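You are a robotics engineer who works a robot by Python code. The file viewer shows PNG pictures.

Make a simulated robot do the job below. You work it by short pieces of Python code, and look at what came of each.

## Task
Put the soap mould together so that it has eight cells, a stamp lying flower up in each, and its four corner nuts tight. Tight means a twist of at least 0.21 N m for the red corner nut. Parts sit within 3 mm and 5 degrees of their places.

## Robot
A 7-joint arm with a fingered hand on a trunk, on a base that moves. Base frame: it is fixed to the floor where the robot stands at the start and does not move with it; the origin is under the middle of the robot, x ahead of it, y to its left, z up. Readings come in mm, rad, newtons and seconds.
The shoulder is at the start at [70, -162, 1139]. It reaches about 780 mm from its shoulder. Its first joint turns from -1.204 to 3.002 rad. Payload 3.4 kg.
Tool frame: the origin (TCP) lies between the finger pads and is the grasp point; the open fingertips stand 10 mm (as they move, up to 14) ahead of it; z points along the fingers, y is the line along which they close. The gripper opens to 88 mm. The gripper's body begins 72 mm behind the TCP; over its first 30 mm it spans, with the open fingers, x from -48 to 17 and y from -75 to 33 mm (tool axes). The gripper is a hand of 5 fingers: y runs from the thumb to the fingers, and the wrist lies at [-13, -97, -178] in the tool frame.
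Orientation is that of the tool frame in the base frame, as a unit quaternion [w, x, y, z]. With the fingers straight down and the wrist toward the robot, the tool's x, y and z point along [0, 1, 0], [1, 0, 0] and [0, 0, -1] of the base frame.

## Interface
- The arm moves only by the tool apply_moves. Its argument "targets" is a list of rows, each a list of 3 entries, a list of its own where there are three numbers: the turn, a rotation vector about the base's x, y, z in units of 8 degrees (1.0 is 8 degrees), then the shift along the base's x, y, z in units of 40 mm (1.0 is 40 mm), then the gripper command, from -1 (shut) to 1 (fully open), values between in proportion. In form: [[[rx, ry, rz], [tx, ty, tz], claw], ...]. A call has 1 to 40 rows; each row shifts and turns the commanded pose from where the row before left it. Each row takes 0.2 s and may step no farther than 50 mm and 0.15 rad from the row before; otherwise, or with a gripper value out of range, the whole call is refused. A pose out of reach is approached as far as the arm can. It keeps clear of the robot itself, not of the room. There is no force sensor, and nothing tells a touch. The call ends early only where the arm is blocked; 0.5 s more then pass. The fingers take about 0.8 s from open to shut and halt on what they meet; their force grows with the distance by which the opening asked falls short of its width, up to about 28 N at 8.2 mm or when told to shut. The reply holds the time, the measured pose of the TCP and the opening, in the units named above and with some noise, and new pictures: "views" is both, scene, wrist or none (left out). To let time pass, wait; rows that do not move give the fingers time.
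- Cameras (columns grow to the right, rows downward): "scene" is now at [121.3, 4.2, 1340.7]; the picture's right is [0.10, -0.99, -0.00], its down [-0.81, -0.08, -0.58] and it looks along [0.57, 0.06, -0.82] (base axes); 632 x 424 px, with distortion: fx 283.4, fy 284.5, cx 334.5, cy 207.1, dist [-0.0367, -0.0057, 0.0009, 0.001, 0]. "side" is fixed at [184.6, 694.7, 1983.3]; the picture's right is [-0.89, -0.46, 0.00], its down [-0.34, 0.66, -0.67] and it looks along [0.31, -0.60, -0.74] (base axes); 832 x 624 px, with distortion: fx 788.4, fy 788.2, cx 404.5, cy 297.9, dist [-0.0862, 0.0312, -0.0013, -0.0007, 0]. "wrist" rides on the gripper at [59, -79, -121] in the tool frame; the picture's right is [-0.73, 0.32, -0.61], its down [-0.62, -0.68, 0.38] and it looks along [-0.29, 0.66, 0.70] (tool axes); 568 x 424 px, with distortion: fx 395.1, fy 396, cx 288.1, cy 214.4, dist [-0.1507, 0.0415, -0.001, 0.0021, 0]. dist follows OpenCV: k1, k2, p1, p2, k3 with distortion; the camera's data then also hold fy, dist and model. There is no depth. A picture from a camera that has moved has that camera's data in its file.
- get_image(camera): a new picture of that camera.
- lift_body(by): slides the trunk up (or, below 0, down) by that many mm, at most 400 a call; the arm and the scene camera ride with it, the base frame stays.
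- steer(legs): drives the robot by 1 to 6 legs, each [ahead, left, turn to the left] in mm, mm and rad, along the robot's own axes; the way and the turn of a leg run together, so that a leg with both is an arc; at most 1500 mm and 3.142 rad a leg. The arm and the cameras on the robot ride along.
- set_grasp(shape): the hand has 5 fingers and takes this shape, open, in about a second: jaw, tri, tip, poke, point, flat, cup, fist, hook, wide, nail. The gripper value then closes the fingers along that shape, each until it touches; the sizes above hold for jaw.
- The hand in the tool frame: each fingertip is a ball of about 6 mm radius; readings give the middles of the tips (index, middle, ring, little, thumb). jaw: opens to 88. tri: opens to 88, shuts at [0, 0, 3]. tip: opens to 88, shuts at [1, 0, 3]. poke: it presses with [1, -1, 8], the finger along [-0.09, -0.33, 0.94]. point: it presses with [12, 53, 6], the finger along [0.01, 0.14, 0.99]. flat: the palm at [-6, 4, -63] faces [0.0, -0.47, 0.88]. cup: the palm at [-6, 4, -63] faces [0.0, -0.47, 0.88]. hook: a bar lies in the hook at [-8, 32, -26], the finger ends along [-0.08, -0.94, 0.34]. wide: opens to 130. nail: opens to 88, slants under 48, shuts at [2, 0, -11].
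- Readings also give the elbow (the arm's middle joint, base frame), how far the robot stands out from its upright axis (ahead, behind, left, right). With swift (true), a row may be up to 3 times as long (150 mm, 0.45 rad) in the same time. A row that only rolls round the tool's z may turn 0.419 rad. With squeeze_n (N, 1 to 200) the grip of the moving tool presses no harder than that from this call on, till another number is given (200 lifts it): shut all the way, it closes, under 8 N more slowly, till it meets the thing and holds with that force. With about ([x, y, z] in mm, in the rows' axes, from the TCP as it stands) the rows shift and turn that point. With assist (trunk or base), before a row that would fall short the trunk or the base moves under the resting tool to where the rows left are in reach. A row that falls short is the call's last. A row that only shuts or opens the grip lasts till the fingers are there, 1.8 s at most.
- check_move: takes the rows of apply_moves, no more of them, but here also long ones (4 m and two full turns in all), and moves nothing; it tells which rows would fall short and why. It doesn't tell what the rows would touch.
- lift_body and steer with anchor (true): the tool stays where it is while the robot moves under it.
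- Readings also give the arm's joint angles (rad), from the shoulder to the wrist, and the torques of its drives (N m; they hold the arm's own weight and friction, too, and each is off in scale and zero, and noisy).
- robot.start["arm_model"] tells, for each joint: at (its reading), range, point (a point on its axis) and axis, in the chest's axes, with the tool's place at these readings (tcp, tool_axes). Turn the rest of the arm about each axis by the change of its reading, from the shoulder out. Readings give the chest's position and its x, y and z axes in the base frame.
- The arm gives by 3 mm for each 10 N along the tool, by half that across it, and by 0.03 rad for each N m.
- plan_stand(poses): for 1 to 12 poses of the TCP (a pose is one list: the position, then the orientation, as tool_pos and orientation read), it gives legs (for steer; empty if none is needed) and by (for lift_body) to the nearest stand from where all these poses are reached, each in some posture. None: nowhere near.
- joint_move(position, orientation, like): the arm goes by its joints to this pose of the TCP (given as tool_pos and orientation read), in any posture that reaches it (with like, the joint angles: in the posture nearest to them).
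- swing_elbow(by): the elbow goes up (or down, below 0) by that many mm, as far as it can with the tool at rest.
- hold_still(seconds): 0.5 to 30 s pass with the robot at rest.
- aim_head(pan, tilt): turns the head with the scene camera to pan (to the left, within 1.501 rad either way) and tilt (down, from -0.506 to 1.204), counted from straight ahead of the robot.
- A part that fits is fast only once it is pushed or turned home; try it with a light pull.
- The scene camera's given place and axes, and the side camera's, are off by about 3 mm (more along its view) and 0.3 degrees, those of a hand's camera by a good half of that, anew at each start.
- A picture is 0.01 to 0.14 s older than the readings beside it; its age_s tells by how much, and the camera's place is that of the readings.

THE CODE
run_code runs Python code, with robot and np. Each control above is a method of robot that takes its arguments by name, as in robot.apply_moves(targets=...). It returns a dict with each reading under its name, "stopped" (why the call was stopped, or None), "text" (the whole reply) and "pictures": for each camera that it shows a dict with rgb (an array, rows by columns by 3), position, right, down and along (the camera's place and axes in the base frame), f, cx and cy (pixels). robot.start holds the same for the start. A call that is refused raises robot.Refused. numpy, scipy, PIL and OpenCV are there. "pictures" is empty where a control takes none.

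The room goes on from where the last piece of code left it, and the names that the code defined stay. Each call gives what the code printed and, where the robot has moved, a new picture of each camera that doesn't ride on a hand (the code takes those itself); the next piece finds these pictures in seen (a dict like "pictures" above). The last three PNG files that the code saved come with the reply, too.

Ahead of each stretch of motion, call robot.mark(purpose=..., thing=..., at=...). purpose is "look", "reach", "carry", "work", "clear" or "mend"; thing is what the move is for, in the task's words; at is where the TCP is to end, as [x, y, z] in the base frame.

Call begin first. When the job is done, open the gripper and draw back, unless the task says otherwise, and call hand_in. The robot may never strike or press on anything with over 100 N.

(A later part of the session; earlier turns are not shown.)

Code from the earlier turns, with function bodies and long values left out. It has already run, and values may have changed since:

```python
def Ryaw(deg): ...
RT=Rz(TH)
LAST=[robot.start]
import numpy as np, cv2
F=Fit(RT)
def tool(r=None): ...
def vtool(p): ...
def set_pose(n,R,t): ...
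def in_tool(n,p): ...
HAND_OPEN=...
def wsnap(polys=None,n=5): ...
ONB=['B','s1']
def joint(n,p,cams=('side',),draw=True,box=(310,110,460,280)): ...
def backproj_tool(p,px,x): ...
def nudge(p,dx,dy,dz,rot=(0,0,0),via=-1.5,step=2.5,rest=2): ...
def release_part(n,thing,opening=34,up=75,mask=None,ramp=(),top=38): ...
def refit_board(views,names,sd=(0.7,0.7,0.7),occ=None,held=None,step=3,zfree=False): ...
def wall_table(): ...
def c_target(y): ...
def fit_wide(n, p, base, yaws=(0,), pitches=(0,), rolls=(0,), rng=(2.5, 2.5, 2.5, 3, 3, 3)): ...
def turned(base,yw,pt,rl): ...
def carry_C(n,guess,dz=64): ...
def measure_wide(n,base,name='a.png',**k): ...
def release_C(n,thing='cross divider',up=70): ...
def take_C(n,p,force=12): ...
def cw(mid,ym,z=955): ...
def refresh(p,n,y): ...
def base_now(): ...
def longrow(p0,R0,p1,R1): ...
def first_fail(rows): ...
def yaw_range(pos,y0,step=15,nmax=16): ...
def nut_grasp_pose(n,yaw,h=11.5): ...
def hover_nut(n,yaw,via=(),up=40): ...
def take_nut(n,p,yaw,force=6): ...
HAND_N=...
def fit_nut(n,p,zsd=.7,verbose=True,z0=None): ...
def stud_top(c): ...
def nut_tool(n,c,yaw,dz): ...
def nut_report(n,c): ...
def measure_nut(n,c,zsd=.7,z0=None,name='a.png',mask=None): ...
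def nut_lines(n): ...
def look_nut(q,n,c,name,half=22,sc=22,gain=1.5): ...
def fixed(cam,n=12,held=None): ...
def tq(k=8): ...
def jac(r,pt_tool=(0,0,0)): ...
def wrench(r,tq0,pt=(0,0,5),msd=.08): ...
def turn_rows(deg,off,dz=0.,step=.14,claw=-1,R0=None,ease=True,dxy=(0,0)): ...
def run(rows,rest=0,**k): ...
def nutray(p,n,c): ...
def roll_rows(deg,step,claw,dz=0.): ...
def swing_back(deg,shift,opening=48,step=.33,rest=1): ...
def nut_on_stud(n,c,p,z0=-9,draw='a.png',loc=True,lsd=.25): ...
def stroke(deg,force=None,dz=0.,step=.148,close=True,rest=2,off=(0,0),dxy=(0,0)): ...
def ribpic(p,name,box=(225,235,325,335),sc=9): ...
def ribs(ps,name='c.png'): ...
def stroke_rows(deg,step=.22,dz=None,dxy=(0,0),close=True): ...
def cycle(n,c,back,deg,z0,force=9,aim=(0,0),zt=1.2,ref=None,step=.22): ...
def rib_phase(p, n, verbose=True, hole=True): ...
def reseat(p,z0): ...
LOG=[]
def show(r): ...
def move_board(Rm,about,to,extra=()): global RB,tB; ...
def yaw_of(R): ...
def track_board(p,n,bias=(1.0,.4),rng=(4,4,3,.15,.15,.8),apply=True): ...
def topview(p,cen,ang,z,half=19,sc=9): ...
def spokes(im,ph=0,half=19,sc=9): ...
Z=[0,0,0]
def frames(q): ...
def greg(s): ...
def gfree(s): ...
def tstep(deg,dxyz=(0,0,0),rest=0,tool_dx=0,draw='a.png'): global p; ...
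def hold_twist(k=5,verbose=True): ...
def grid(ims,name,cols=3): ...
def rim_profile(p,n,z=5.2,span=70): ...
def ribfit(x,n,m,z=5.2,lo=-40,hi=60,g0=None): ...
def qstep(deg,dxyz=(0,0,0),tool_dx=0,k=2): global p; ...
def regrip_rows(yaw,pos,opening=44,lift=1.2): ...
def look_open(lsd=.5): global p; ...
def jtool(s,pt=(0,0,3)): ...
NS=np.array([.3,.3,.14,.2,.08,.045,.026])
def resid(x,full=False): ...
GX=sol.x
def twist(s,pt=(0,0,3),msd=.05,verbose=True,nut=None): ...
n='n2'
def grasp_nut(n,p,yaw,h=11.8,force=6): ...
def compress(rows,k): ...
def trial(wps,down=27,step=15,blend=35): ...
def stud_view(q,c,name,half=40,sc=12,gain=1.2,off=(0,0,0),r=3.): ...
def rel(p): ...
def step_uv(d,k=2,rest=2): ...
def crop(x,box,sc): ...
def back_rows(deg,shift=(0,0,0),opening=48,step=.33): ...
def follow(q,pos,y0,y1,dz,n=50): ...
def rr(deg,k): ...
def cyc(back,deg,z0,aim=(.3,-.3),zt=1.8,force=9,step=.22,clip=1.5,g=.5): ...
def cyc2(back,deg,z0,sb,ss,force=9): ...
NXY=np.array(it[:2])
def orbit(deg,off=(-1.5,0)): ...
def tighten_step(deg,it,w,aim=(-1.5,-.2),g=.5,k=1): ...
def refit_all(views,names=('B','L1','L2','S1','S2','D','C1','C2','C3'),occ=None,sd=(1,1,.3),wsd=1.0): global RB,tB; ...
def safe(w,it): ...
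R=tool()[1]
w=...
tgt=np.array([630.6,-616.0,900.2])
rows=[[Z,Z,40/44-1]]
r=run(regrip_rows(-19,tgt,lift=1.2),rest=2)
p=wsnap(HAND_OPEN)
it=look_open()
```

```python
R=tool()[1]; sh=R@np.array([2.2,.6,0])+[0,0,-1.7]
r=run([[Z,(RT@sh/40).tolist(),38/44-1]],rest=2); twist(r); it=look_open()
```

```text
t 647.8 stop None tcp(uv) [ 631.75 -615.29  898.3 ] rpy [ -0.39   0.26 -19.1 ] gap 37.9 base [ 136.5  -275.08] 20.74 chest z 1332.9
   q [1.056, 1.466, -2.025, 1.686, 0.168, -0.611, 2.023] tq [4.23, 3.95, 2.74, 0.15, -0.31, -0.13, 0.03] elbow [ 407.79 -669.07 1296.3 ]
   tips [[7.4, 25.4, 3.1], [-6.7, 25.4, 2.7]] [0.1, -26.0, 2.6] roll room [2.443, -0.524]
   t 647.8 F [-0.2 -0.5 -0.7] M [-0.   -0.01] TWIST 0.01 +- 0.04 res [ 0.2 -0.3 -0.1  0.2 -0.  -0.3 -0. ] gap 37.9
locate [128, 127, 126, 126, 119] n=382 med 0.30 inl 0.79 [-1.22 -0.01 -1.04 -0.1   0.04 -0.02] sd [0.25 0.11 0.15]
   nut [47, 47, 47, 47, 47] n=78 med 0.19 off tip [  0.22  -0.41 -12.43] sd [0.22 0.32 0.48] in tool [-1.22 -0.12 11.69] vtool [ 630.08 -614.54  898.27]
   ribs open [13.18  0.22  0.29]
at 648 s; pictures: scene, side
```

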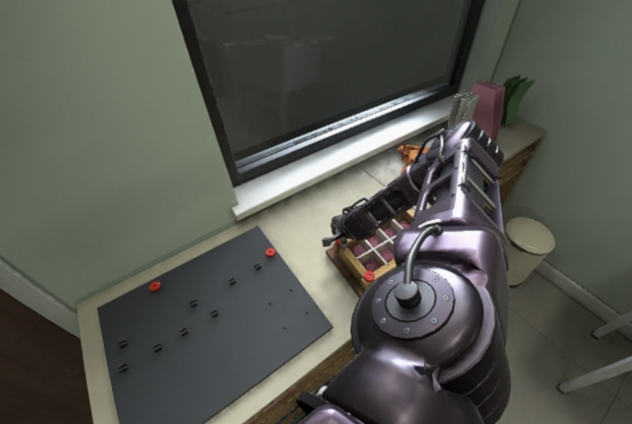

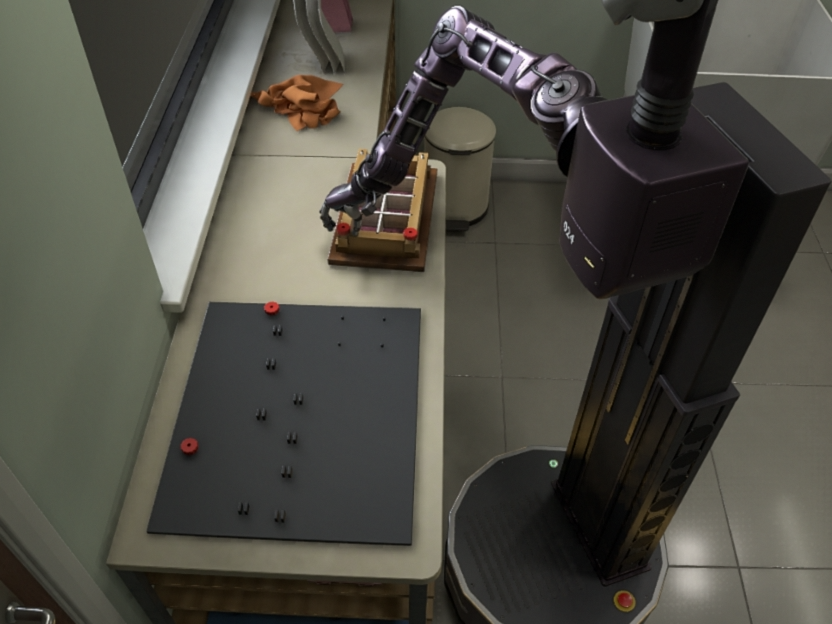

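```python
r=run([[Z,Z,-1]],rest=2,squeeze_n=24); w0=twist(r)
NXY[:]=(-1.5,0); w,it=qstep(22,dxyz=orbit(22)+[0,0,.3],tool_dx=.2,k=1)
for i in range(2):
    if not safe(w,it) or it[0]>-.5 or w[5]>.29: break
    w,it=qstep(7,dxyz=orbit(7),tool_dx=float(np.clip(.4*(it[0]+2),-.5,.5)),k=1)
F.draw(p,[n],'a.png',occ=ONB+[n],gain=1.15)
```

```text
t 649.6 stop None tcp(uv) [ 631.96 -614.84  898.3 ] rpy [ -0.39   0.26 -19.1 ] gap 19.7 base [ 136.5  -275.08] 20.74 chest z 1332.9
   q [1.056, 1.466, -2.025, 1.686, 0.168, -0.611, 2.023] tq [4.18, 4.44, 2.49, -0.11, -0.25, -0.09, 0.03] elbow [ 407.79 -669.07 1296.3 ]
   tips [[6.4, 14.6, 2.5], [-7.7, 15.2, 3.5]] [0.9, -18.3, 2.3] roll room [2.443, -0.524]
   t 649.6 F [-0.6 -0.6 -0.4] M [0.01 0.02] TWIST -0.00 +- 0.04 res [ 0.8  0.9 -0.5 -0.6 -0.   0.9  0.1] gap 19.7
yaw -40.8 twist 0.15 [0.15] F [-2.1  3.1 -1.2] My 0.00 nut [-3.3 -1.  10.4] rib 13.5 (a 0.32) tips [ 7.2 12.9  2. ] [-11.2  14.8   2.7] [ -5.1 -17.3   2.8] tcp [ 632.6 -613.5  898.6]
yaw -47.8 twist 0.18 [0.18] F [-2.5  1.1 -2.9] My -0.01 nut [-2.4 -0.5 11.5] rib 7.1 (a 0.34) tips [ 6.9 14.   2.4] [-13.2  11.6   2.6] [ -4.5 -17.    2.2] tcp [ 632.3 -615.1  898.4]
yaw -55.3 twist 0.07 [0.07] F [ 5.8  1.1 -1.4] My -0.01 nut [-5.8  1.9 11.8] rib 14.8 (a 0.23) tips [ 7.9 13.9  3.1] [-6.2 11.2  1.3] [ -2.  -18.5   1.7] tcp [ 629.1 -620.3  899.6]
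at 653 s; pictures: scene, side, a.png
```

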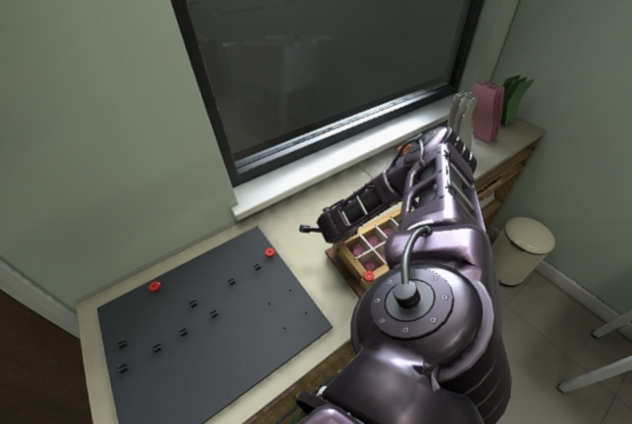

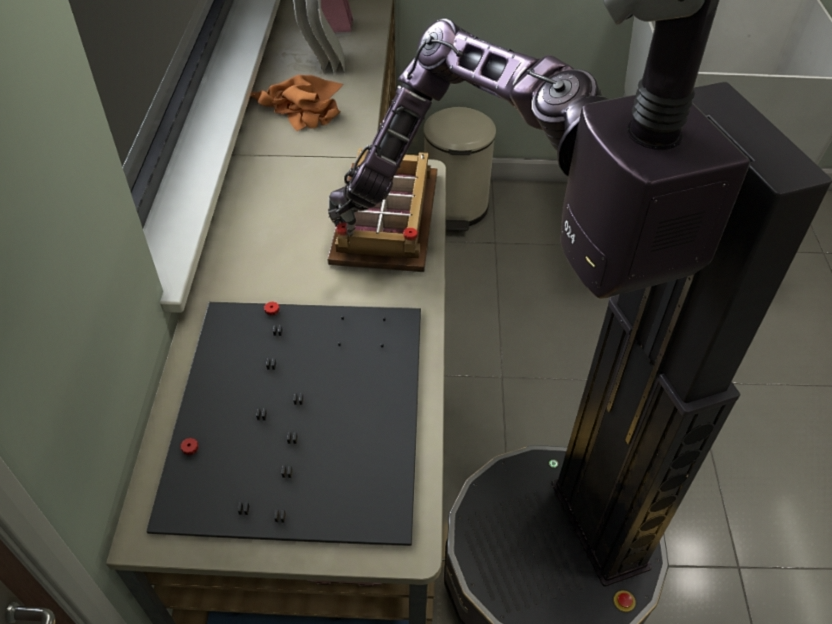

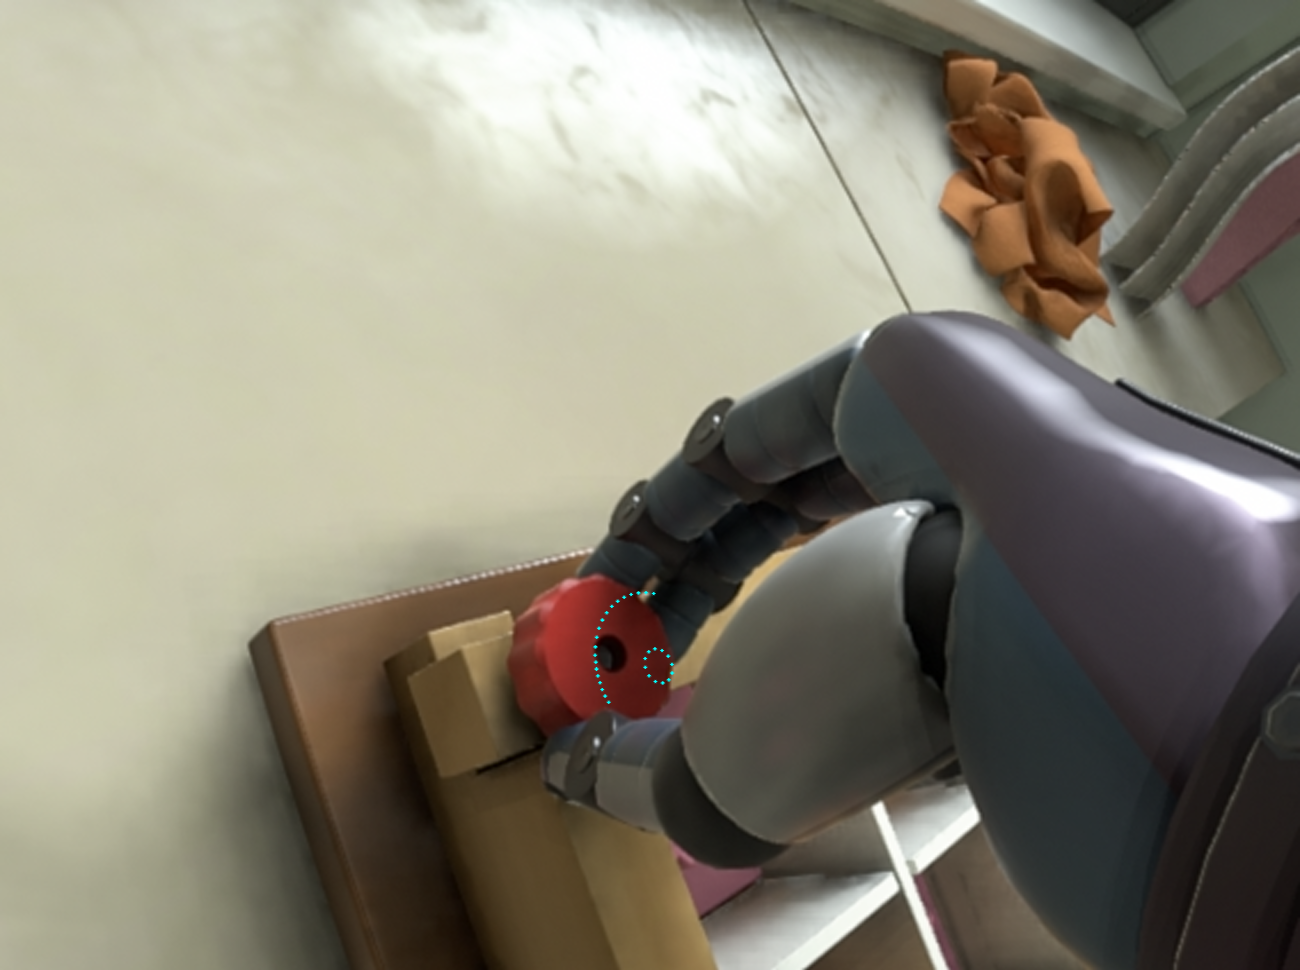

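```python
r=run([[Z,[0,0,1/40],44/44-1]],rest=1); twist(r)
p=wsnap(HAND_OPEN); track_board(p,n,bias=(-1.,-.6),apply=False); it=look_open(); print(tool()[0],yaw_of(tool()[1]))
box=(200,215,330,345); cv2.imwrite('a.png',np.clip(255*(crop(p,box,8)/255.)**.7,0,255).astype(np.uint8)[...,::-1])
```

```text
t 653.9 stop None tcp(uv) [ 632.1  -615.01  899.6 ] rpy [ -0.21  -0.14 -55.1 ] gap 45.5 base [ 136.63 -275.03] 20.74 chest z 1333.4
   q [1.047, 1.351, -1.927, 1.684, 0.534, -1.054, 2.288] tq [5.3, 3.71, 2.74, 0.05, -0.49, -0.12, 0.04] elbow [ 436.17 -648.79 1278.1 ]
   tips [[7.4, 27.8, 3.0], [-6.5, 29.3, 4.2]] [-0.2, -30.4, 1.6] roll room [1.92, -1.047]
   t 653.9 F [0.4 0.5 1.2] M [-0.    0.01] TWIST -0.01 +- 0.04 res [ 0.2  0.2 -0.3  0.1 -0.1  0.1  0.1] gap 45.5
track [142, 138, 138, 137, 137, 136, 135] med 0.21 board moved at the hand [ 0.05 -0.76  0.62] turn 0.15
locate [134, 134, 134, 133, 133] n=319 med 0.31 inl 0.80 [-0.67  0.54  0.19 -0.   -0.05 -0.16] sd [0.25 0.17 0.18]
   nut [45, 45, 45, 45, 45] n=78 med 0.30 off tip [ -0.09  -0.67 -12.6 ] sd [0.1  0.36 0.46] in tool [-3.07 -1.5  13.04] vtool [ 632.53 -615.41  899.47]
   ribs open [6.56 0.37 0.21]
[ 632.1  -615.01  899.6 ] -55.09828097976874
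at 654 s; pictures: scene, side, a.png
```

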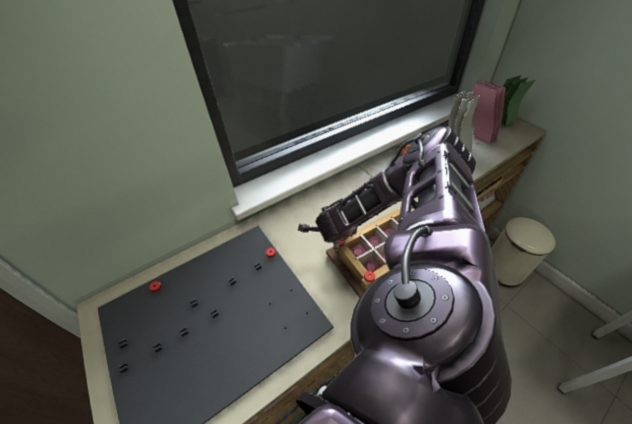

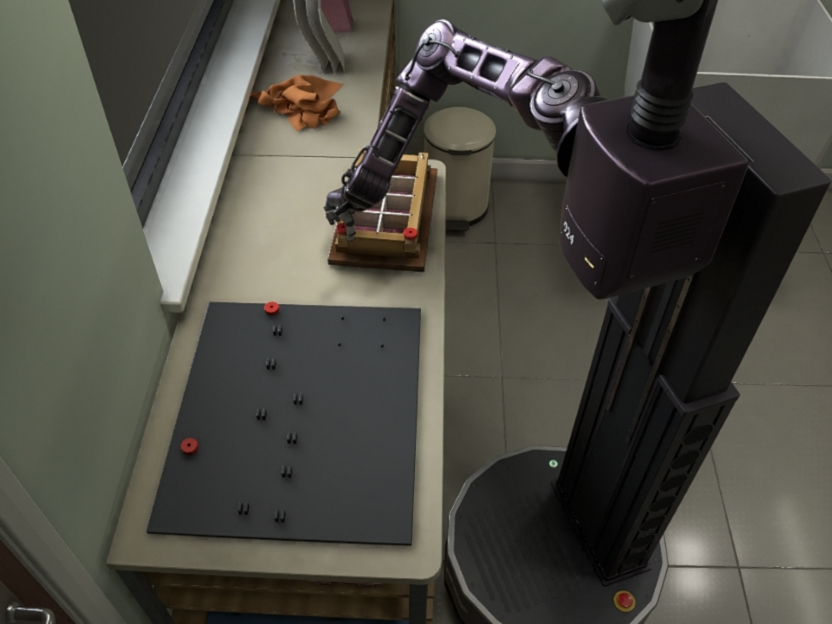

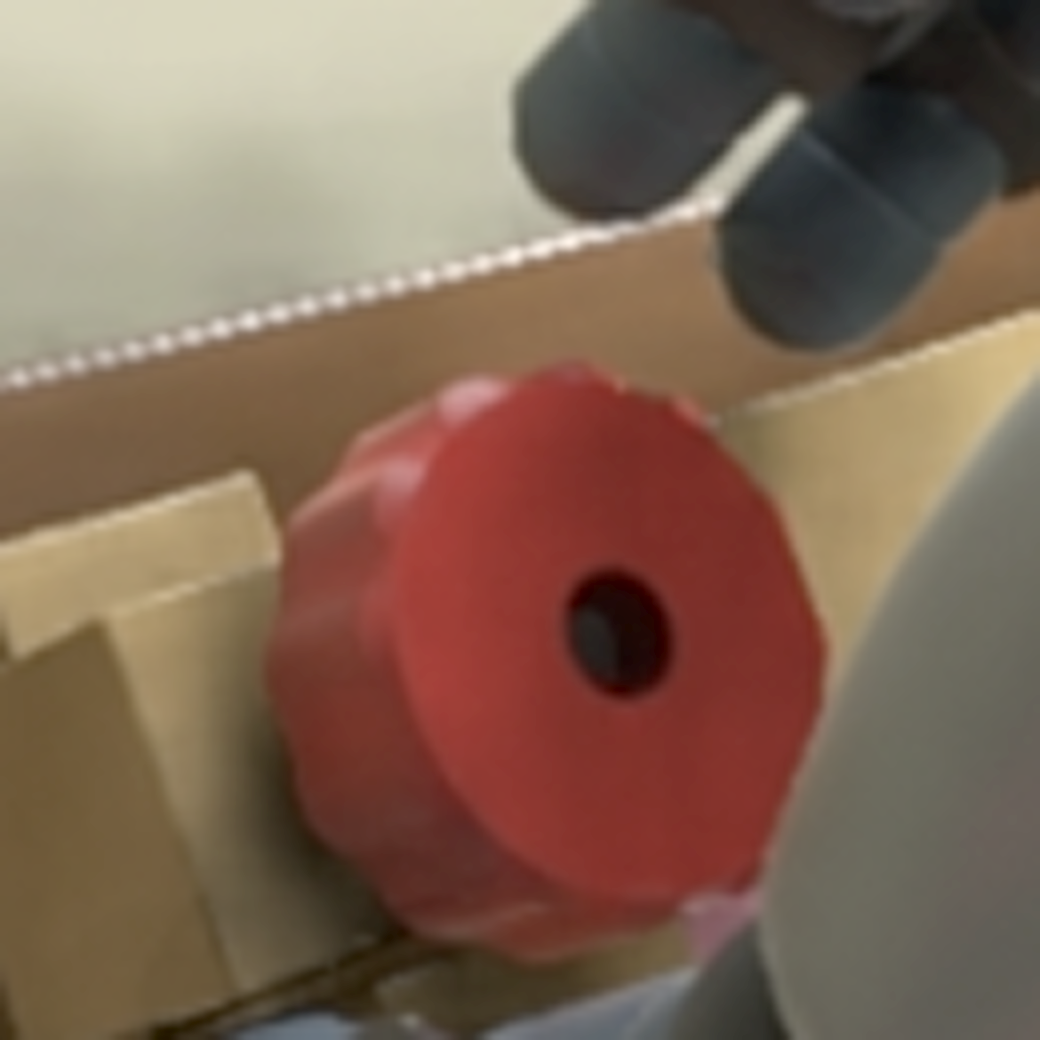

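```python
for x in LOG:
    if x['finger_gap']<26 and (465<x['time']<515 or x['time']>626):
        w=twist(x,verbose=False); f=np.array(x['fingertips']); t,R=tool(x)
        print('%.1f yaw %6.1f T %5.2f F'%(x['time'],yaw_of(R),w[5]),w[:3].round(1),'gap',x['finger_gap'],f[0],f[1],f[4],'z %.1f'%t[2],'tq567',x['joint torques'][4:])
print(NS,GX[:14])
```

```text
465.5 yaw  -77.5 T  0.08 F [ 4.1  0.4 -2. ] gap 16.0 [ 5.6 16.1  3.3] [-5.4 10.3  1.9] [  2.6 -16.7   2.3] z 899.2 tq567 [-1.49, -0.25, 0.26]
475.8 yaw   -4.7 T  0.02 F [-0.3  0.8  0.2] gap 20.6 [ 8.  14.5  2.7] [-8.  15.3  2.8] [ -0.5 -17.6   1.6] z 900.4 tq567 [-0.47, -0.28, 0.07]
476.8 yaw  -19.5 T  0.12 F [-1.4 -0.5  0.3] gap 17.7 [ 7.9 12.9  2.2] [-6.5 15.5  3.1] [ -4.9 -17.1   1.7] z 901.0 tq567 [0.11, -0.33, 0.05]
477.7 yaw  -31.4 T  0.09 F [-0.5  1.5 -0.3] gap 16.0 [ 9.1 12.   2.3] [-11.   14.5   2.9] [ -0.9 -17.    2.1] z 901.2 tq567 [-0.54, -0.39, 0.13]
478.4 yaw  -36.1 T  0.29 F [-0.1  1.5  0. ] gap 15.8 [ 9.4 12.2  2.8] [-9.1 15.3  3.3] [ -0.9 -17.    2.1] z 900.9 tq567 [-0.22, -0.48, 0.24]
479.3 yaw  -41.5 T  0.17 F [1.  2.1 1.3] gap 15.4 [ 8.2 13.3  2.8] [-8.9 13.1  3.2] [  0.2 -17.4   1.8] z 900.3 tq567 [-0.57, -0.33, 0.2]
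480.1 yaw  -46.6 T  0.18 F [ 2.2  1.  -1.2] gap 14.5 [11.7 10.7  2.9] [-8.9 13.1  3.2] [  0.  -18.    1.4] z 900.0 tq567 [-0.82, -0.23, 0.24]
480.6 yaw  -46.6 T  0.11 F [ 2.3  0.7 -1.9] gap 14.4 [11.7 10.7  2.9] [-8.9 13.1  3.2] [  0.  -18.    1.4] z 900.0 tq567 [-0.96, -0.18, 0.2]
481.1 yaw  -46.6 T  0.13 F [ 2.4  1.1 -0.8] gap 14.4 [11.7 10.7  2.9] [-8.9 13.1  3.2] [  0.  -18.    1.4] z 900.0 tq567 [-0.94, -0.18, 0.22]
481.6 yaw  -46.6 T  0.14 F [ 2.6  0.9 -0.9] gap 14.4 [11.7 10.7  2.9] [-8.9 13.1  3.2] [  0.  -18.    1.4] z 900.0 tq567 [-0.98, -0.11, 0.25]
482.1 yaw  -46.6 T  0.13 F [ 2.5  0.8 -1.3] gap 14.4 [11.7 10.7  2.9] [-8.9 13.1  3.2] [  0.  -18.    1.4] z 900.0 tq567 [-0.93, -0.15, 0.22]
482.7 yaw  -46.6 T  0.16 F [ 2.6  0.7 -1.1] gap 14.4 [11.7 10.7  2.9] [-8.9 13.1  3.2] [  0.  -18.    1.4] z 900.0 tq567 [-0.93, -0.15, 0.25]
490.6 yaw   -5.9 T -0.00 F [-2.2  2.3 -2. ] gap 18.6 [ 7.2 15.1  3.6] [-8.6 15.4  3.2] [  0.4 -15.9   1.7] z 899.0 tq567 [-0.49, -0.65, 0.01]
491.1 yaw  -11.0 T  0.11 F [-1.2  1.8 -2. ] gap 18.4 [ 7.2 15.1  3.6] [-8.6 15.4  3.2] [ -1.6 -16.4   1.8] z 899.1 tq567 [-0.45, -0.6, 0.11]
491.6 yaw  -11.1 T  0.07 F [-1.4  1.8 -1.5] gap 18.4 [ 7.2 15.1  3.6] [-8.6 15.4  3.2] [ -1.6 -16.9   2.2] z 899.1 tq567 [-0.46, -0.58, 0.07]
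492.1 yaw  -17.4 T  0.08 F [-2.7  3.3 -3.3] gap 18.4 [ 6.9 13.9  3.1] [-8.6 15.4  3.2] [ -2.9 -17.2   2.1] z 899.8 tq567 [-0.6, -0.9, 0.06]
492.6 yaw  -17.4 T  0.12 F [-2.3  3.  -3.4] gap 18.2 [ 6.9 13.9  3.1] [-8.6 15.4  3.2] [ -2.9 -17.2   2.1] z 899.9 tq567 [-0.66, -0.88, 0.12]
493.3 yaw  -23.2 T  0.25 F [-3.   2.8 -2.3] gap 18.1 [ 8.3 13.7  2.5] [-8.6 15.4  3.2] [ -3.7 -16.8   1.2] z 899.7 tq567 [-0.21, -1.0, 0.15]
493.8 yaw  -23.2 T  0.22 F [-2.5  2.8 -1.3] gap 17.3 [ 8.3 13.7  2.5] [-7.1 14.9  2.7] [ -2.6 -17.1   2.8] z 899.7 tq567 [-0.31, -0.83, 0.17]
494.8 yaw  -29.3 T  0.17 F [ 3.3  1.5 -3.5] gap 16.8 [ 7.2 16.2  2.8] [-8.4 12.9  1.4] [ -0.4 -17.1   2.1] z 899.5 tq567 [-1.13, -0.22, 0.28]
495.4 yaw  -29.2 T  0.18 F [ 1.9 -1.6 -1.7] gap 16.9 [ 6.9 17.1  4.6] [-8.4 12.9  1.4] [  1.6 -15.8   1.8] z 899.7 tq567 [-0.35, 0.04, 0.22]
500.5 yaw   -5.3 T  0.03 F [-2.3  1.4 -0.1] gap 17.8 [ 5.4 15.4  3. ] [-8.  16.9  2.6] [  0.6 -14.6   1.9] z 900.1 tq567 [-0.31, -0.51, 0.02]
501.7 yaw  -17.2 T  0.08 F [-3.8  1.6  0.8] gap 15.1 [ 7.4 11.9  2.7] [-3.1 18.   3.3] [ -2.7 -15.3   1.5] z 899.6 tq567 [0.04, -0.75, -0.03]
502.2 yaw  -17.2 T  0.10 F [-2.9  2.2  1.3] gap 15.1 [ 8.3 12.6  2.8] [-3.1 18.   3.3] [ -1.6 -16.1   1.7] z 899.6 tq567 [-0.2, -0.62, 0.06]
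503.0 yaw  -23.5 T -0.01 F [-1.5 -5.5 -2.9] gap 8.9 [1.3 8.1 1.9] [-7.   4.4  0.3] [ 4.8  4.1 -4.3] z 899.0 tq567 [0.38, 0.06, -0.06]
503.6 yaw  -23.5 T  0.06 F [-1.4 -5.9 -2.7] gap 4.6 [ 5.5 10.1  3.3] [-9.8  1.2 -0.3] [ 5.9  6.6 -5. ] z 899.2 tq567 [0.32, 0.1, 0.04]
511.3 yaw   -5.1 T -0.02 F [-0.4  1.1 -1.1] gap 19.0 [ 5.  14.9  2.9] [-8.9 15.5  3.7] [  1.2 -16.    1.9] z 899.7 tq567 [-0.45, -0.35, 0.01]
512.0 yaw  -27.0 T  0.16 F [-5.7  0.4 -0.1] gap 17.4 [ 4.9 12.9  3.4] [-8.8 17.9  3.7] [ -2.1 -15.6   2.3] z 898.9 tq567 [0.66, -0.93, -0.04]
512.5 yaw  -26.9 T  0.14 F [-6.3  0.4  0.4] gap 16.7 [ 4.9 12.9  3.4] [-10.8  18.1   4. ] [ -0.4 -14.8   2.1] z 898.9 tq567 [0.69, -0.92, -0.05]
513.0 yaw  -26.9 T  0.19 F [-6.2  0.2 -0.2] gap 16.7 [ 4.9 12.9  3.4] [-10.8  18.1   4. ] [ -0.4 -14.8   2.1] z 898.9 tq567 [0.73, -0.95, -0.01]
627.4 yaw   -5.7 T  0.01 F [-0.5  0.2 -0.7] gap 16.4 [ 8.5 12.8  3.5] [-8.3 15.4  3.2] [  0.4 -17.3   2.1] z 899.0 tq567 [-0.29, -0.18, 0.04]
628.6 yaw  -29.4 T  0.05 F [-1.4  0.3 -2.7] gap 15.8 [ 8.5 12.8  3.5] [-8.3 15.4  3.2] [  0.1 -17.7   1.5] z 900.3 tq567 [-0.61, -0.46, 0.07]
629.6 yaw  -53.3 T  0.09 F [ 0.1  2.9 -0.5] gap 15.2 [ 6.7 13.   3.9] [-8.9 14.6  3.1] [  0.1 -17.7   1.5] z 898.6 tq567 [-0.75, -0.49, 0.1]
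630.3 yaw  -69.2 T  0.12 F [-1.   0.9 -2.6] gap 15.1 [ 6.7 13.   3.9] [-9.  14.6  3. ] [ -0.7 -18.3   2.2] z 898.7 tq567 [-0.42, -0.57, 0.1]
631.0 yaw  -85.1 T  0.16 F [-3.8 -1.3 -0.7] gap 15.1 [ 6.7 13.   3.9] [-9.  14.6  3. ] [ -0.7 -18.3   2.2] z 899.9 tq567 [0.79, -0.51, 0.01]
631.7 yaw  -97.4 T  0.14 F [-1.5  0.6 -0.2] gap 14.7 [ 9.9 12.   4.2] [-6.6 15.   3.4] [ -0.7 -18.3   2.2] z 900.3 tq567 [0.11, -0.49, 0.08]
632.6 yaw -109.3 T  0.19 F [-3.1 -0.3 -1. ] gap 15.3 [ 8.4 12.2  3.4] [-7.5 15.6  2.7] [ -2.1 -18.3   1.7] z 900.5 tq567 [0.63, -0.54, 0.08]
633.7 yaw -119.8 T  0.03 F [-3.4 -7.6 -2.9] gap 11.1 [6.  5.1 2.4] [-7.   8.4  1. ] [11.7  4.2 -4.6] z 897.5 tq567 [1.08, 0.34, -0.07]
639.6 yaw  -18.8 T  0.04 F [-1.   1.3 -0.8] gap 16.3 [ 7.8 14.9  2.6] [-8.2 13.6  3.1] [ -0.5 -16.8   2.4] z 898.4 tq567 [-0.39, -0.32, 0.05]
640.4 yaw  -30.6 T  0.15 F [-1.   1.5 -2.4] gap 16.0 [ 7.9 13.   3.2] [-8.2 13.6  3.1] [ -4.1 -17.3   2.5] z 897.9 tq567 [-0.54, -0.56, 0.13]
641.0 yaw  -37.6 T  0.13 F [ 0.4  1.2 -1.3] gap 15.4 [ 7.9 13.   3.2] [-8.2 13.2  2.6] [ -4.6 -18.4   1.8] z 898.8 tq567 [-0.58, -0.31, 0.16]
641.5 yaw  -44.7 T  0.21 F [ 1.5  1.  -0.5] gap 15.9 [ 7.9 13.   3.2] [-8.2 13.2  2.6] [ -4.7 -16.8   1.5] z 898.8 tq567 [-0.45, -0.18, 0.22]
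642.3 yaw  -51.8 T  0.14 F [ 2.  -1.6 -1.7] gap 15.7 [ 7.2 13.9  3.1] [-8.2 13.2  2.6] [ -3.1 -16.3   2.1] z 899.3 tq567 [-0.5, 0.08, 0.2]
643.2 yaw  -58.9 T  0.03 F [ 8.2 -0.3 -0.5] gap 13.4 [14.6 13.3  2.7] [-7.5  8.7  2.1] [ -0.1 -16.6   2. ] z 898.6 tq567 [-1.64, 0.69, 0.27]
649.6 yaw  -19.1 T -0.00 F [-0.6 -0.6 -0.4] gap 19.7 [ 6.4 14.6  2.5] [-7.7 15.2  3.5] [  0.9 -18.3   2.3] z 898.3 tq567 [-0.25, -0.09, 0.03]
650.9 yaw  -40.8 T  0.15 F [-2.1  3.1 -1.2] gap 17.4 [ 7.2 12.9  2. ] [-11.2  14.8   2.7] [ -5.1 -17.3   2.8] z 898.6 tq567 [-0.74, -0.81, 0.14]
651.8 yaw  -47.8 T  0.18 F [-2.5  1.1 -2.9] gap 16.2 [ 6.9 14.   2.4] [-13.2  11.6   2.6] [ -4.5 -17.    2.2] z 898.4 tq567 [-0.36, -0.75, 0.12]
652.8 yaw  -55.3 T  0.07 F [ 5.8  1.1 -1.4] gap 15.4 [ 7.9 13.9  3.1] [-6.2 11.2  1.3] [ -2.  -18.5   1.7] z 899.6 tq567 [-1.5, 0.31, 0.27]
[0.3  0.3  0.14 0.2  0.08 0.04 0.03] [ 1.04  0.79  0.93  1.25  1.48  0.76  0.95  0.09 -0.15  0.1   0.19  0.02  0.06  0.02]
at 654 s; pictures: none, as the robot has not moved
```

```python
def place_open(yaw,aim,it,opening=42,gain=1.0,bias=(0,0,0)):
    # move the open hand so that the nut lies at aim (tool axes) with the hand at yaw
    t0,R0=tool(); nutp=t0+R0@np.array(it); tgt=nutp-Ryaw(yaw)@np.array(aim,float)+bias
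    return run(regrip_rows(yaw,t0+(tgt-t0)*gain,opening=opening,lift=1.0),rest=2)
r=place_open(-27,(-4.3,-.3,12.3),it); twist(r); it=look_open()
```

```text
t 655.4 stop None tcp(uv) [ 631.54 -614.09  900.3 ] rpy [ -0.33   0.16 -27.05] gap 42.0 base [ 136.5  -275.08] 20.74 chest z 1333.4
   q [1.0, 1.45, -1.944, 1.712, 0.25, -0.735, 2.063] tq [4.44, 4.52, 2.97, 0.27, -0.34, -0.15, 0.06] elbow [ 410.35 -667.84 1289.7 ]
   tips [[7.4, 27.3, 2.5], [-6.5, 27.4, 3.0]] [-0.4, -27.2, 1.7] roll room [2.443, -0.698]
   t 655.4 F [-0.2 -0.7 -1.6] M [0. 0.] TWIST 0.04 +- 0.04 res [-0.2  0.1  0.2 -0.1  0.1  0.1 -0. ] gap 42.0
locate [121, 121, 121, 121, 103] n=351 med 0.31 inl 0.77 [-1.56 -0.74 -1.24 -0.16  0.02  0.01] sd [0.27 0.11 0.18]
   nut [46, 46, 46, 46, 46] n=77 med 0.15 off tip [  0.31  -0.28 -12.27] sd [0.18 0.33 0.46] in tool [-2.24  0.72 12.88] vtool [ 630.   -613.17  899.61]
   ribs open [10.56  0.22  0.28]
at 655 s; pictures: scene, side
```

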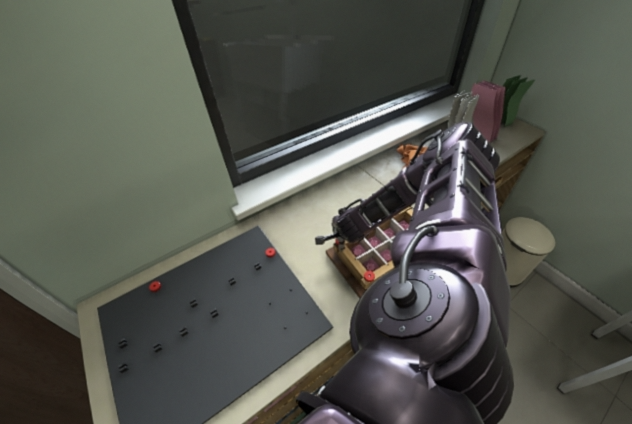

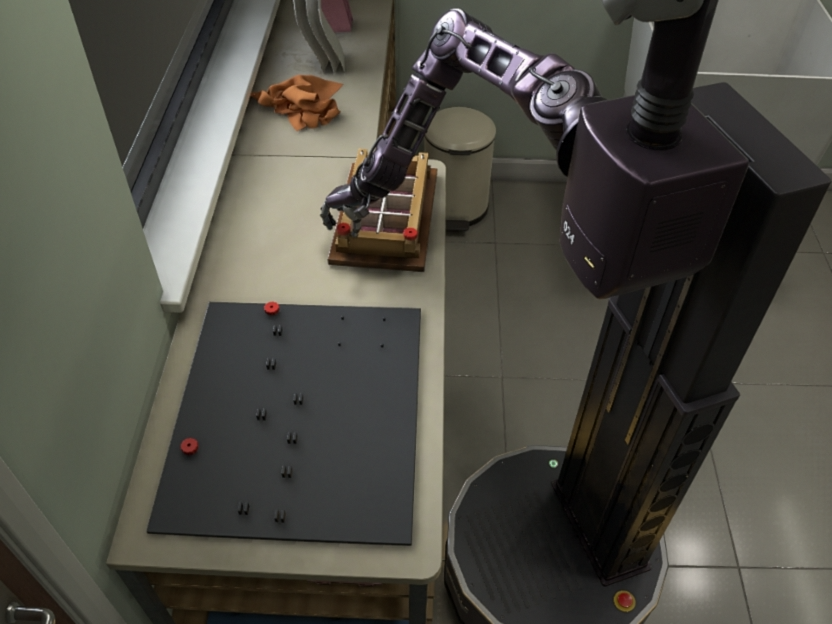

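```python
R=tool()[1]; sh=R@np.array([1.7,.6,0])+[0,0,-.6]; CL=15/44-1
r=run([[Z,(RT@sh/40).tolist(),34/44-1],[Z,Z,CL]],rest=2,squeeze_n=200); w=twist(r)
def nut_in_hand(p,x0):
    best=None; t_,R_=vtool(p)
    for dx in (0,-3,3,6):
        set_pose(n,np.eye(3),t_+R_@np.array([x0[0]+dx,x0[1],t_[2]-886.6-.8])); ks=[n+'.u',n+'.v']
        out=F.multi(p,[n],[n],ks,(2,2),{k_:(F.G[k_],5) for k_ in ks},K=3,step=1.5)
        if best is None or out[0][0]>best[0]: best=(out[0][0],F.pose(n))
    set_pose(n,*best[1]); return in_tool(n,p)[1]
p=wsnap(HAND_N); it=nut_in_hand(p,(-4,0)); print(it,ribfit(p,n,12,lo=-55,hi=15))
cv2.imwrite('a.png',np.clip(255*(crop(p,box,8)/255.)**.7,0,255).astype(np.uint8)[...,::-1])
```

```text
t 657.1 stop None tcp(uv) [ 632.18 -611.07  898.7 ] rpy [ -0.08   0.24 -26.88] gap 19.9 base [ 136.5  -275.08] 20.74 chest z 1332.0
   q [0.998, 1.443, -1.944, 1.705, 0.251, -0.726, 2.065] tq [5.21, 5.45, 3.09, -1.71, -0.66, -0.61, 0.02] elbow [ 410.78 -663.4  1291.6 ]
   tips [[8.1, 14.3, 1.4], [-7.8, 17.6, 3.0]] [-0.1, -15.1, 1.5] roll room [2.443, -0.698]
   t 657.1 F [-1.9  2.5 -1.4] M [ 0.   -0.01] TWIST 0.03 +- 0.04 res [ 1.  -0.4 -0.3 -0.   0.4 -0.2 -0.2] gap 19.9
[-4.91  1.44 11.27] (np.float64(11.325109138487562), np.float64(0.32226924955551395), np.float64(0.17789199959358282))
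at 657 s; pictures: scene, side, a.png
```

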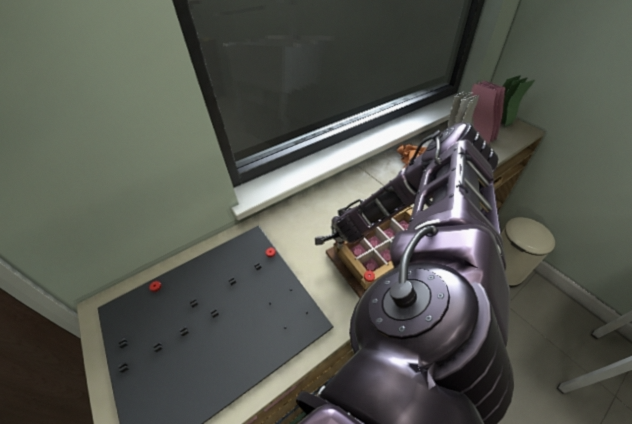

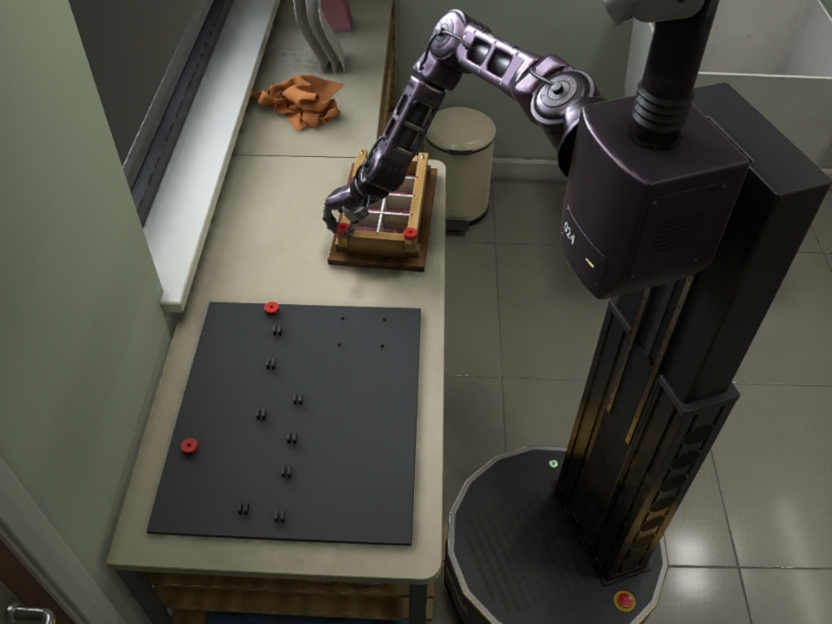

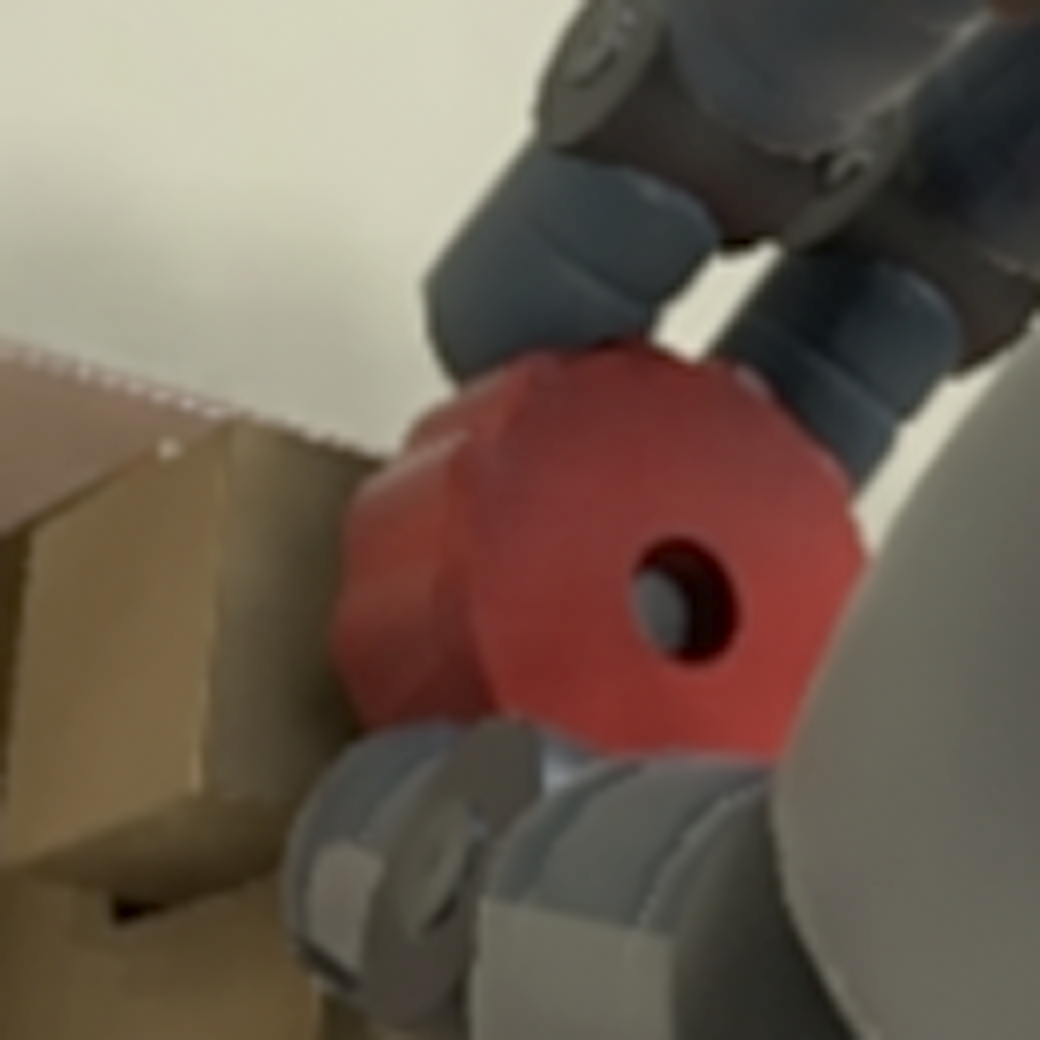

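```python
def q2(deg,dxyz=(0,0,0),tool_d=(0,0),claw=None,k=1):
    global p,it
    cl=CL if claw is None else claw
    sh=RT@(np.array(dxyz,float)+tool()[1]@np.r_[tool_d,0.])/40; m=max(1,int(np.ceil(deg/8.)))
    r=robot.apply_moves(targets=[[[0,0,-deg/m/8],(sh/m).tolist(),cl]]*m+[[Z,Z,cl]],views='none'); rs=[r]+[robot.hold_still(seconds=.5) for _ in range(k-1)]
    for x in rs: LOG.append({y:x[y] for y in('time','joint angles','joint torques','chest axes','finger_gap','tool_pos','orientation','fingertips')})
    LAST[0]=rs[-1]; mm=dict(rs[-1]); mm['joint torques']=np.mean([x['joint torques'] for x in rs],0)
    p=wsnap(HAND_N); it=nut_in_hand(p,it); ph=ribfit(p,n,12,lo=-55,hi=15); f=np.array(mm['fingertips'])
    w=twist(mm,verbose=False,nut=it); ws=[twist(x,verbose=False,nut=it)[5] for x in rs]
    print('yaw %.1f twist %.2f'%(yaw_of(tool()[1]),w[5]),np.array(ws),'F',w[:3].round(1),'nut',it.round(1),'rib %.1f (a %.2f)'%ph[:2],'tips',f[0],f[1],f[4],'gap',mm['finger_gap'],'tcp',tool()[0].round(1))
    return w
w=q2(12,orbit(12,(-4.5,.5)),tool_d=(-.5,0))
if abs(it[0]+4.5)<2.5: w=q2(8,orbit(8,(-4.5,.5)),tool_d=(-.3,0))
cv2.imwrite('a.png',np.clip(255*(crop(p,box,8)/255.)**.7,0,255).astype(np.uint8)[...,::-1])
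```

```text
yaw -38.5 twist 0.13 [0.13] F [-2.2  1.1 -2.5] nut [-6.1  1.  11.5] rib 9.6 (a 0.35) tips [ 7.1 13.8  1.9] [-6.8 18.1  2.2] [ -2.7 -15.6   1.7] gap 20.8 tcp [ 633.  -610.2  898.1]
yaw -46.6 twist 0.23 [0.23] F [-1.2  3.9 -0.6] nut [-5.9  0.8 11.2] rib 7.1 (a 0.28) tips [ 7.1 13.3  2.3] [-8.5 17.6  3.6] [ -4.2 -15.9   2.7] gap 19.9 tcp [ 633.7 -609.6  898.7]
at 659 s; pictures: scene, side, a.png
```

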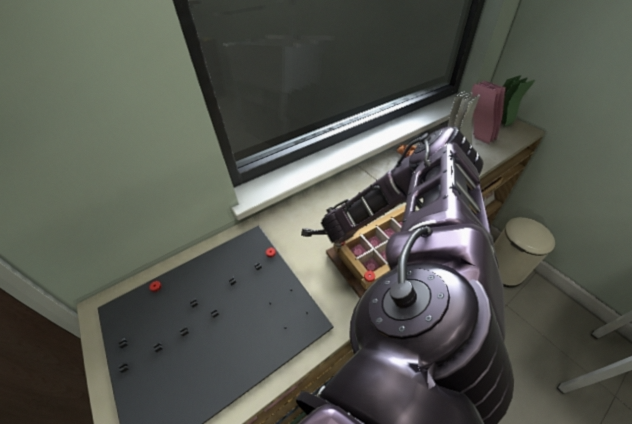

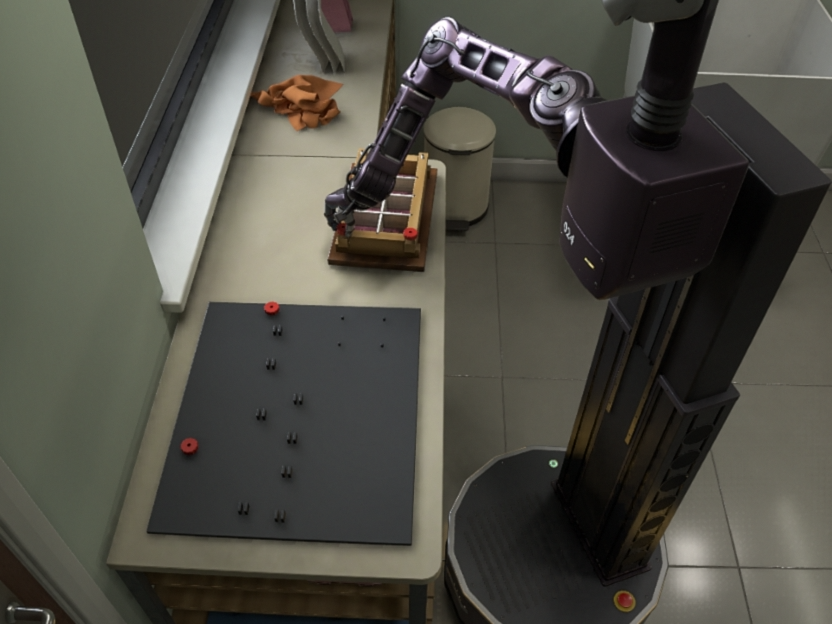

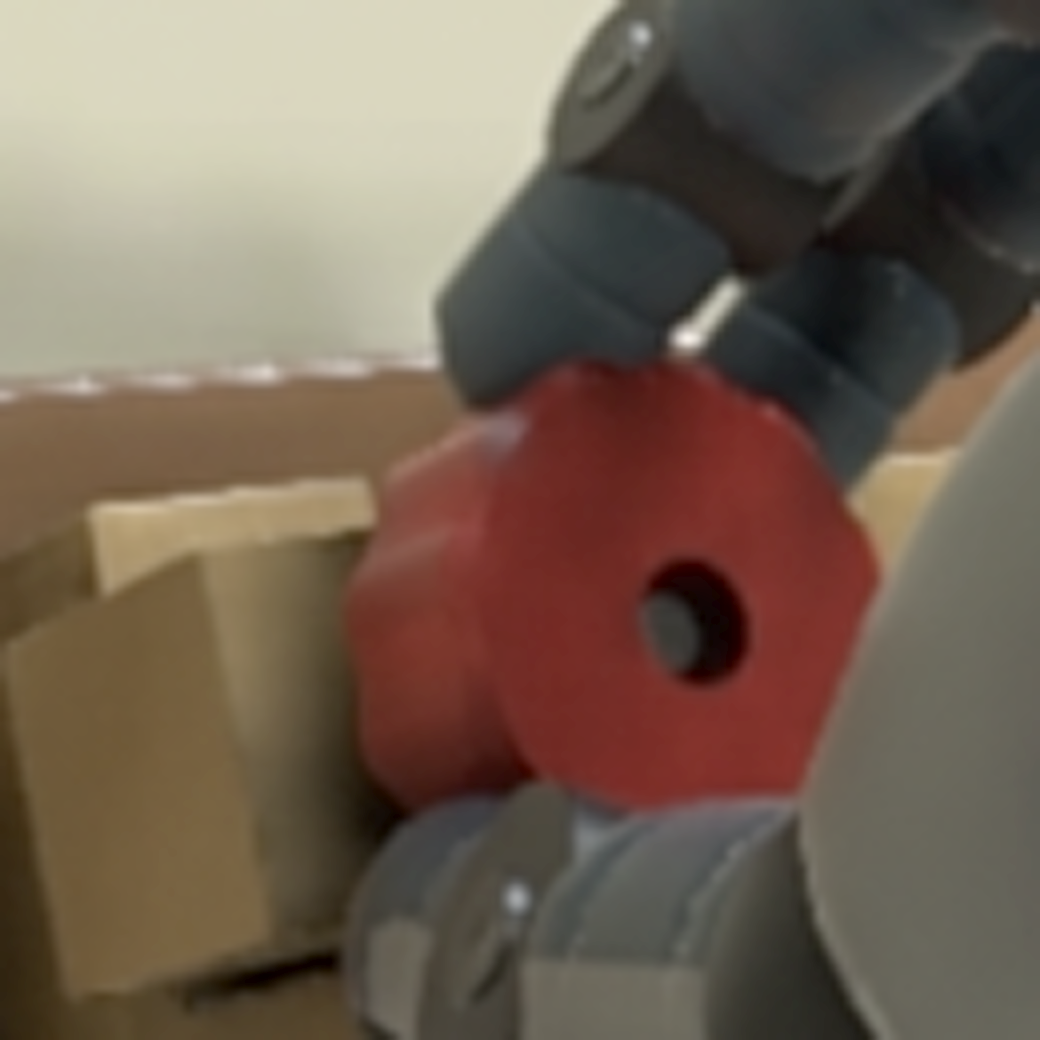

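```python
for i in range(2):
    w=q2(7,orbit(7,(-5,.5)),tool_d=(-.2,-.3))
    if abs(it[0]+5)>2.5 or w[5]<.15 or np.linalg.norm(w[:2])>6: break
cv2.imwrite('a.png',np.clip(255*(crop(p,box,8)/255.)**.7,0,255).astype(np.uint8)[...,::-1])
```

```text
yaw -53.5 twist 0.08 [0.08] F [-2.6  2.1  0.2] nut [-5.   1.2 11.6] rib 28.7 (a 0.26) tips [ 7.1 13.3  2.3] [-8.5 17.3  2.3] [  4.7 -14.9   2.2] gap 20.6 tcp [ 634.4 -612.3  898.5]
at 660 s; pictures: scene, side, a.png
```

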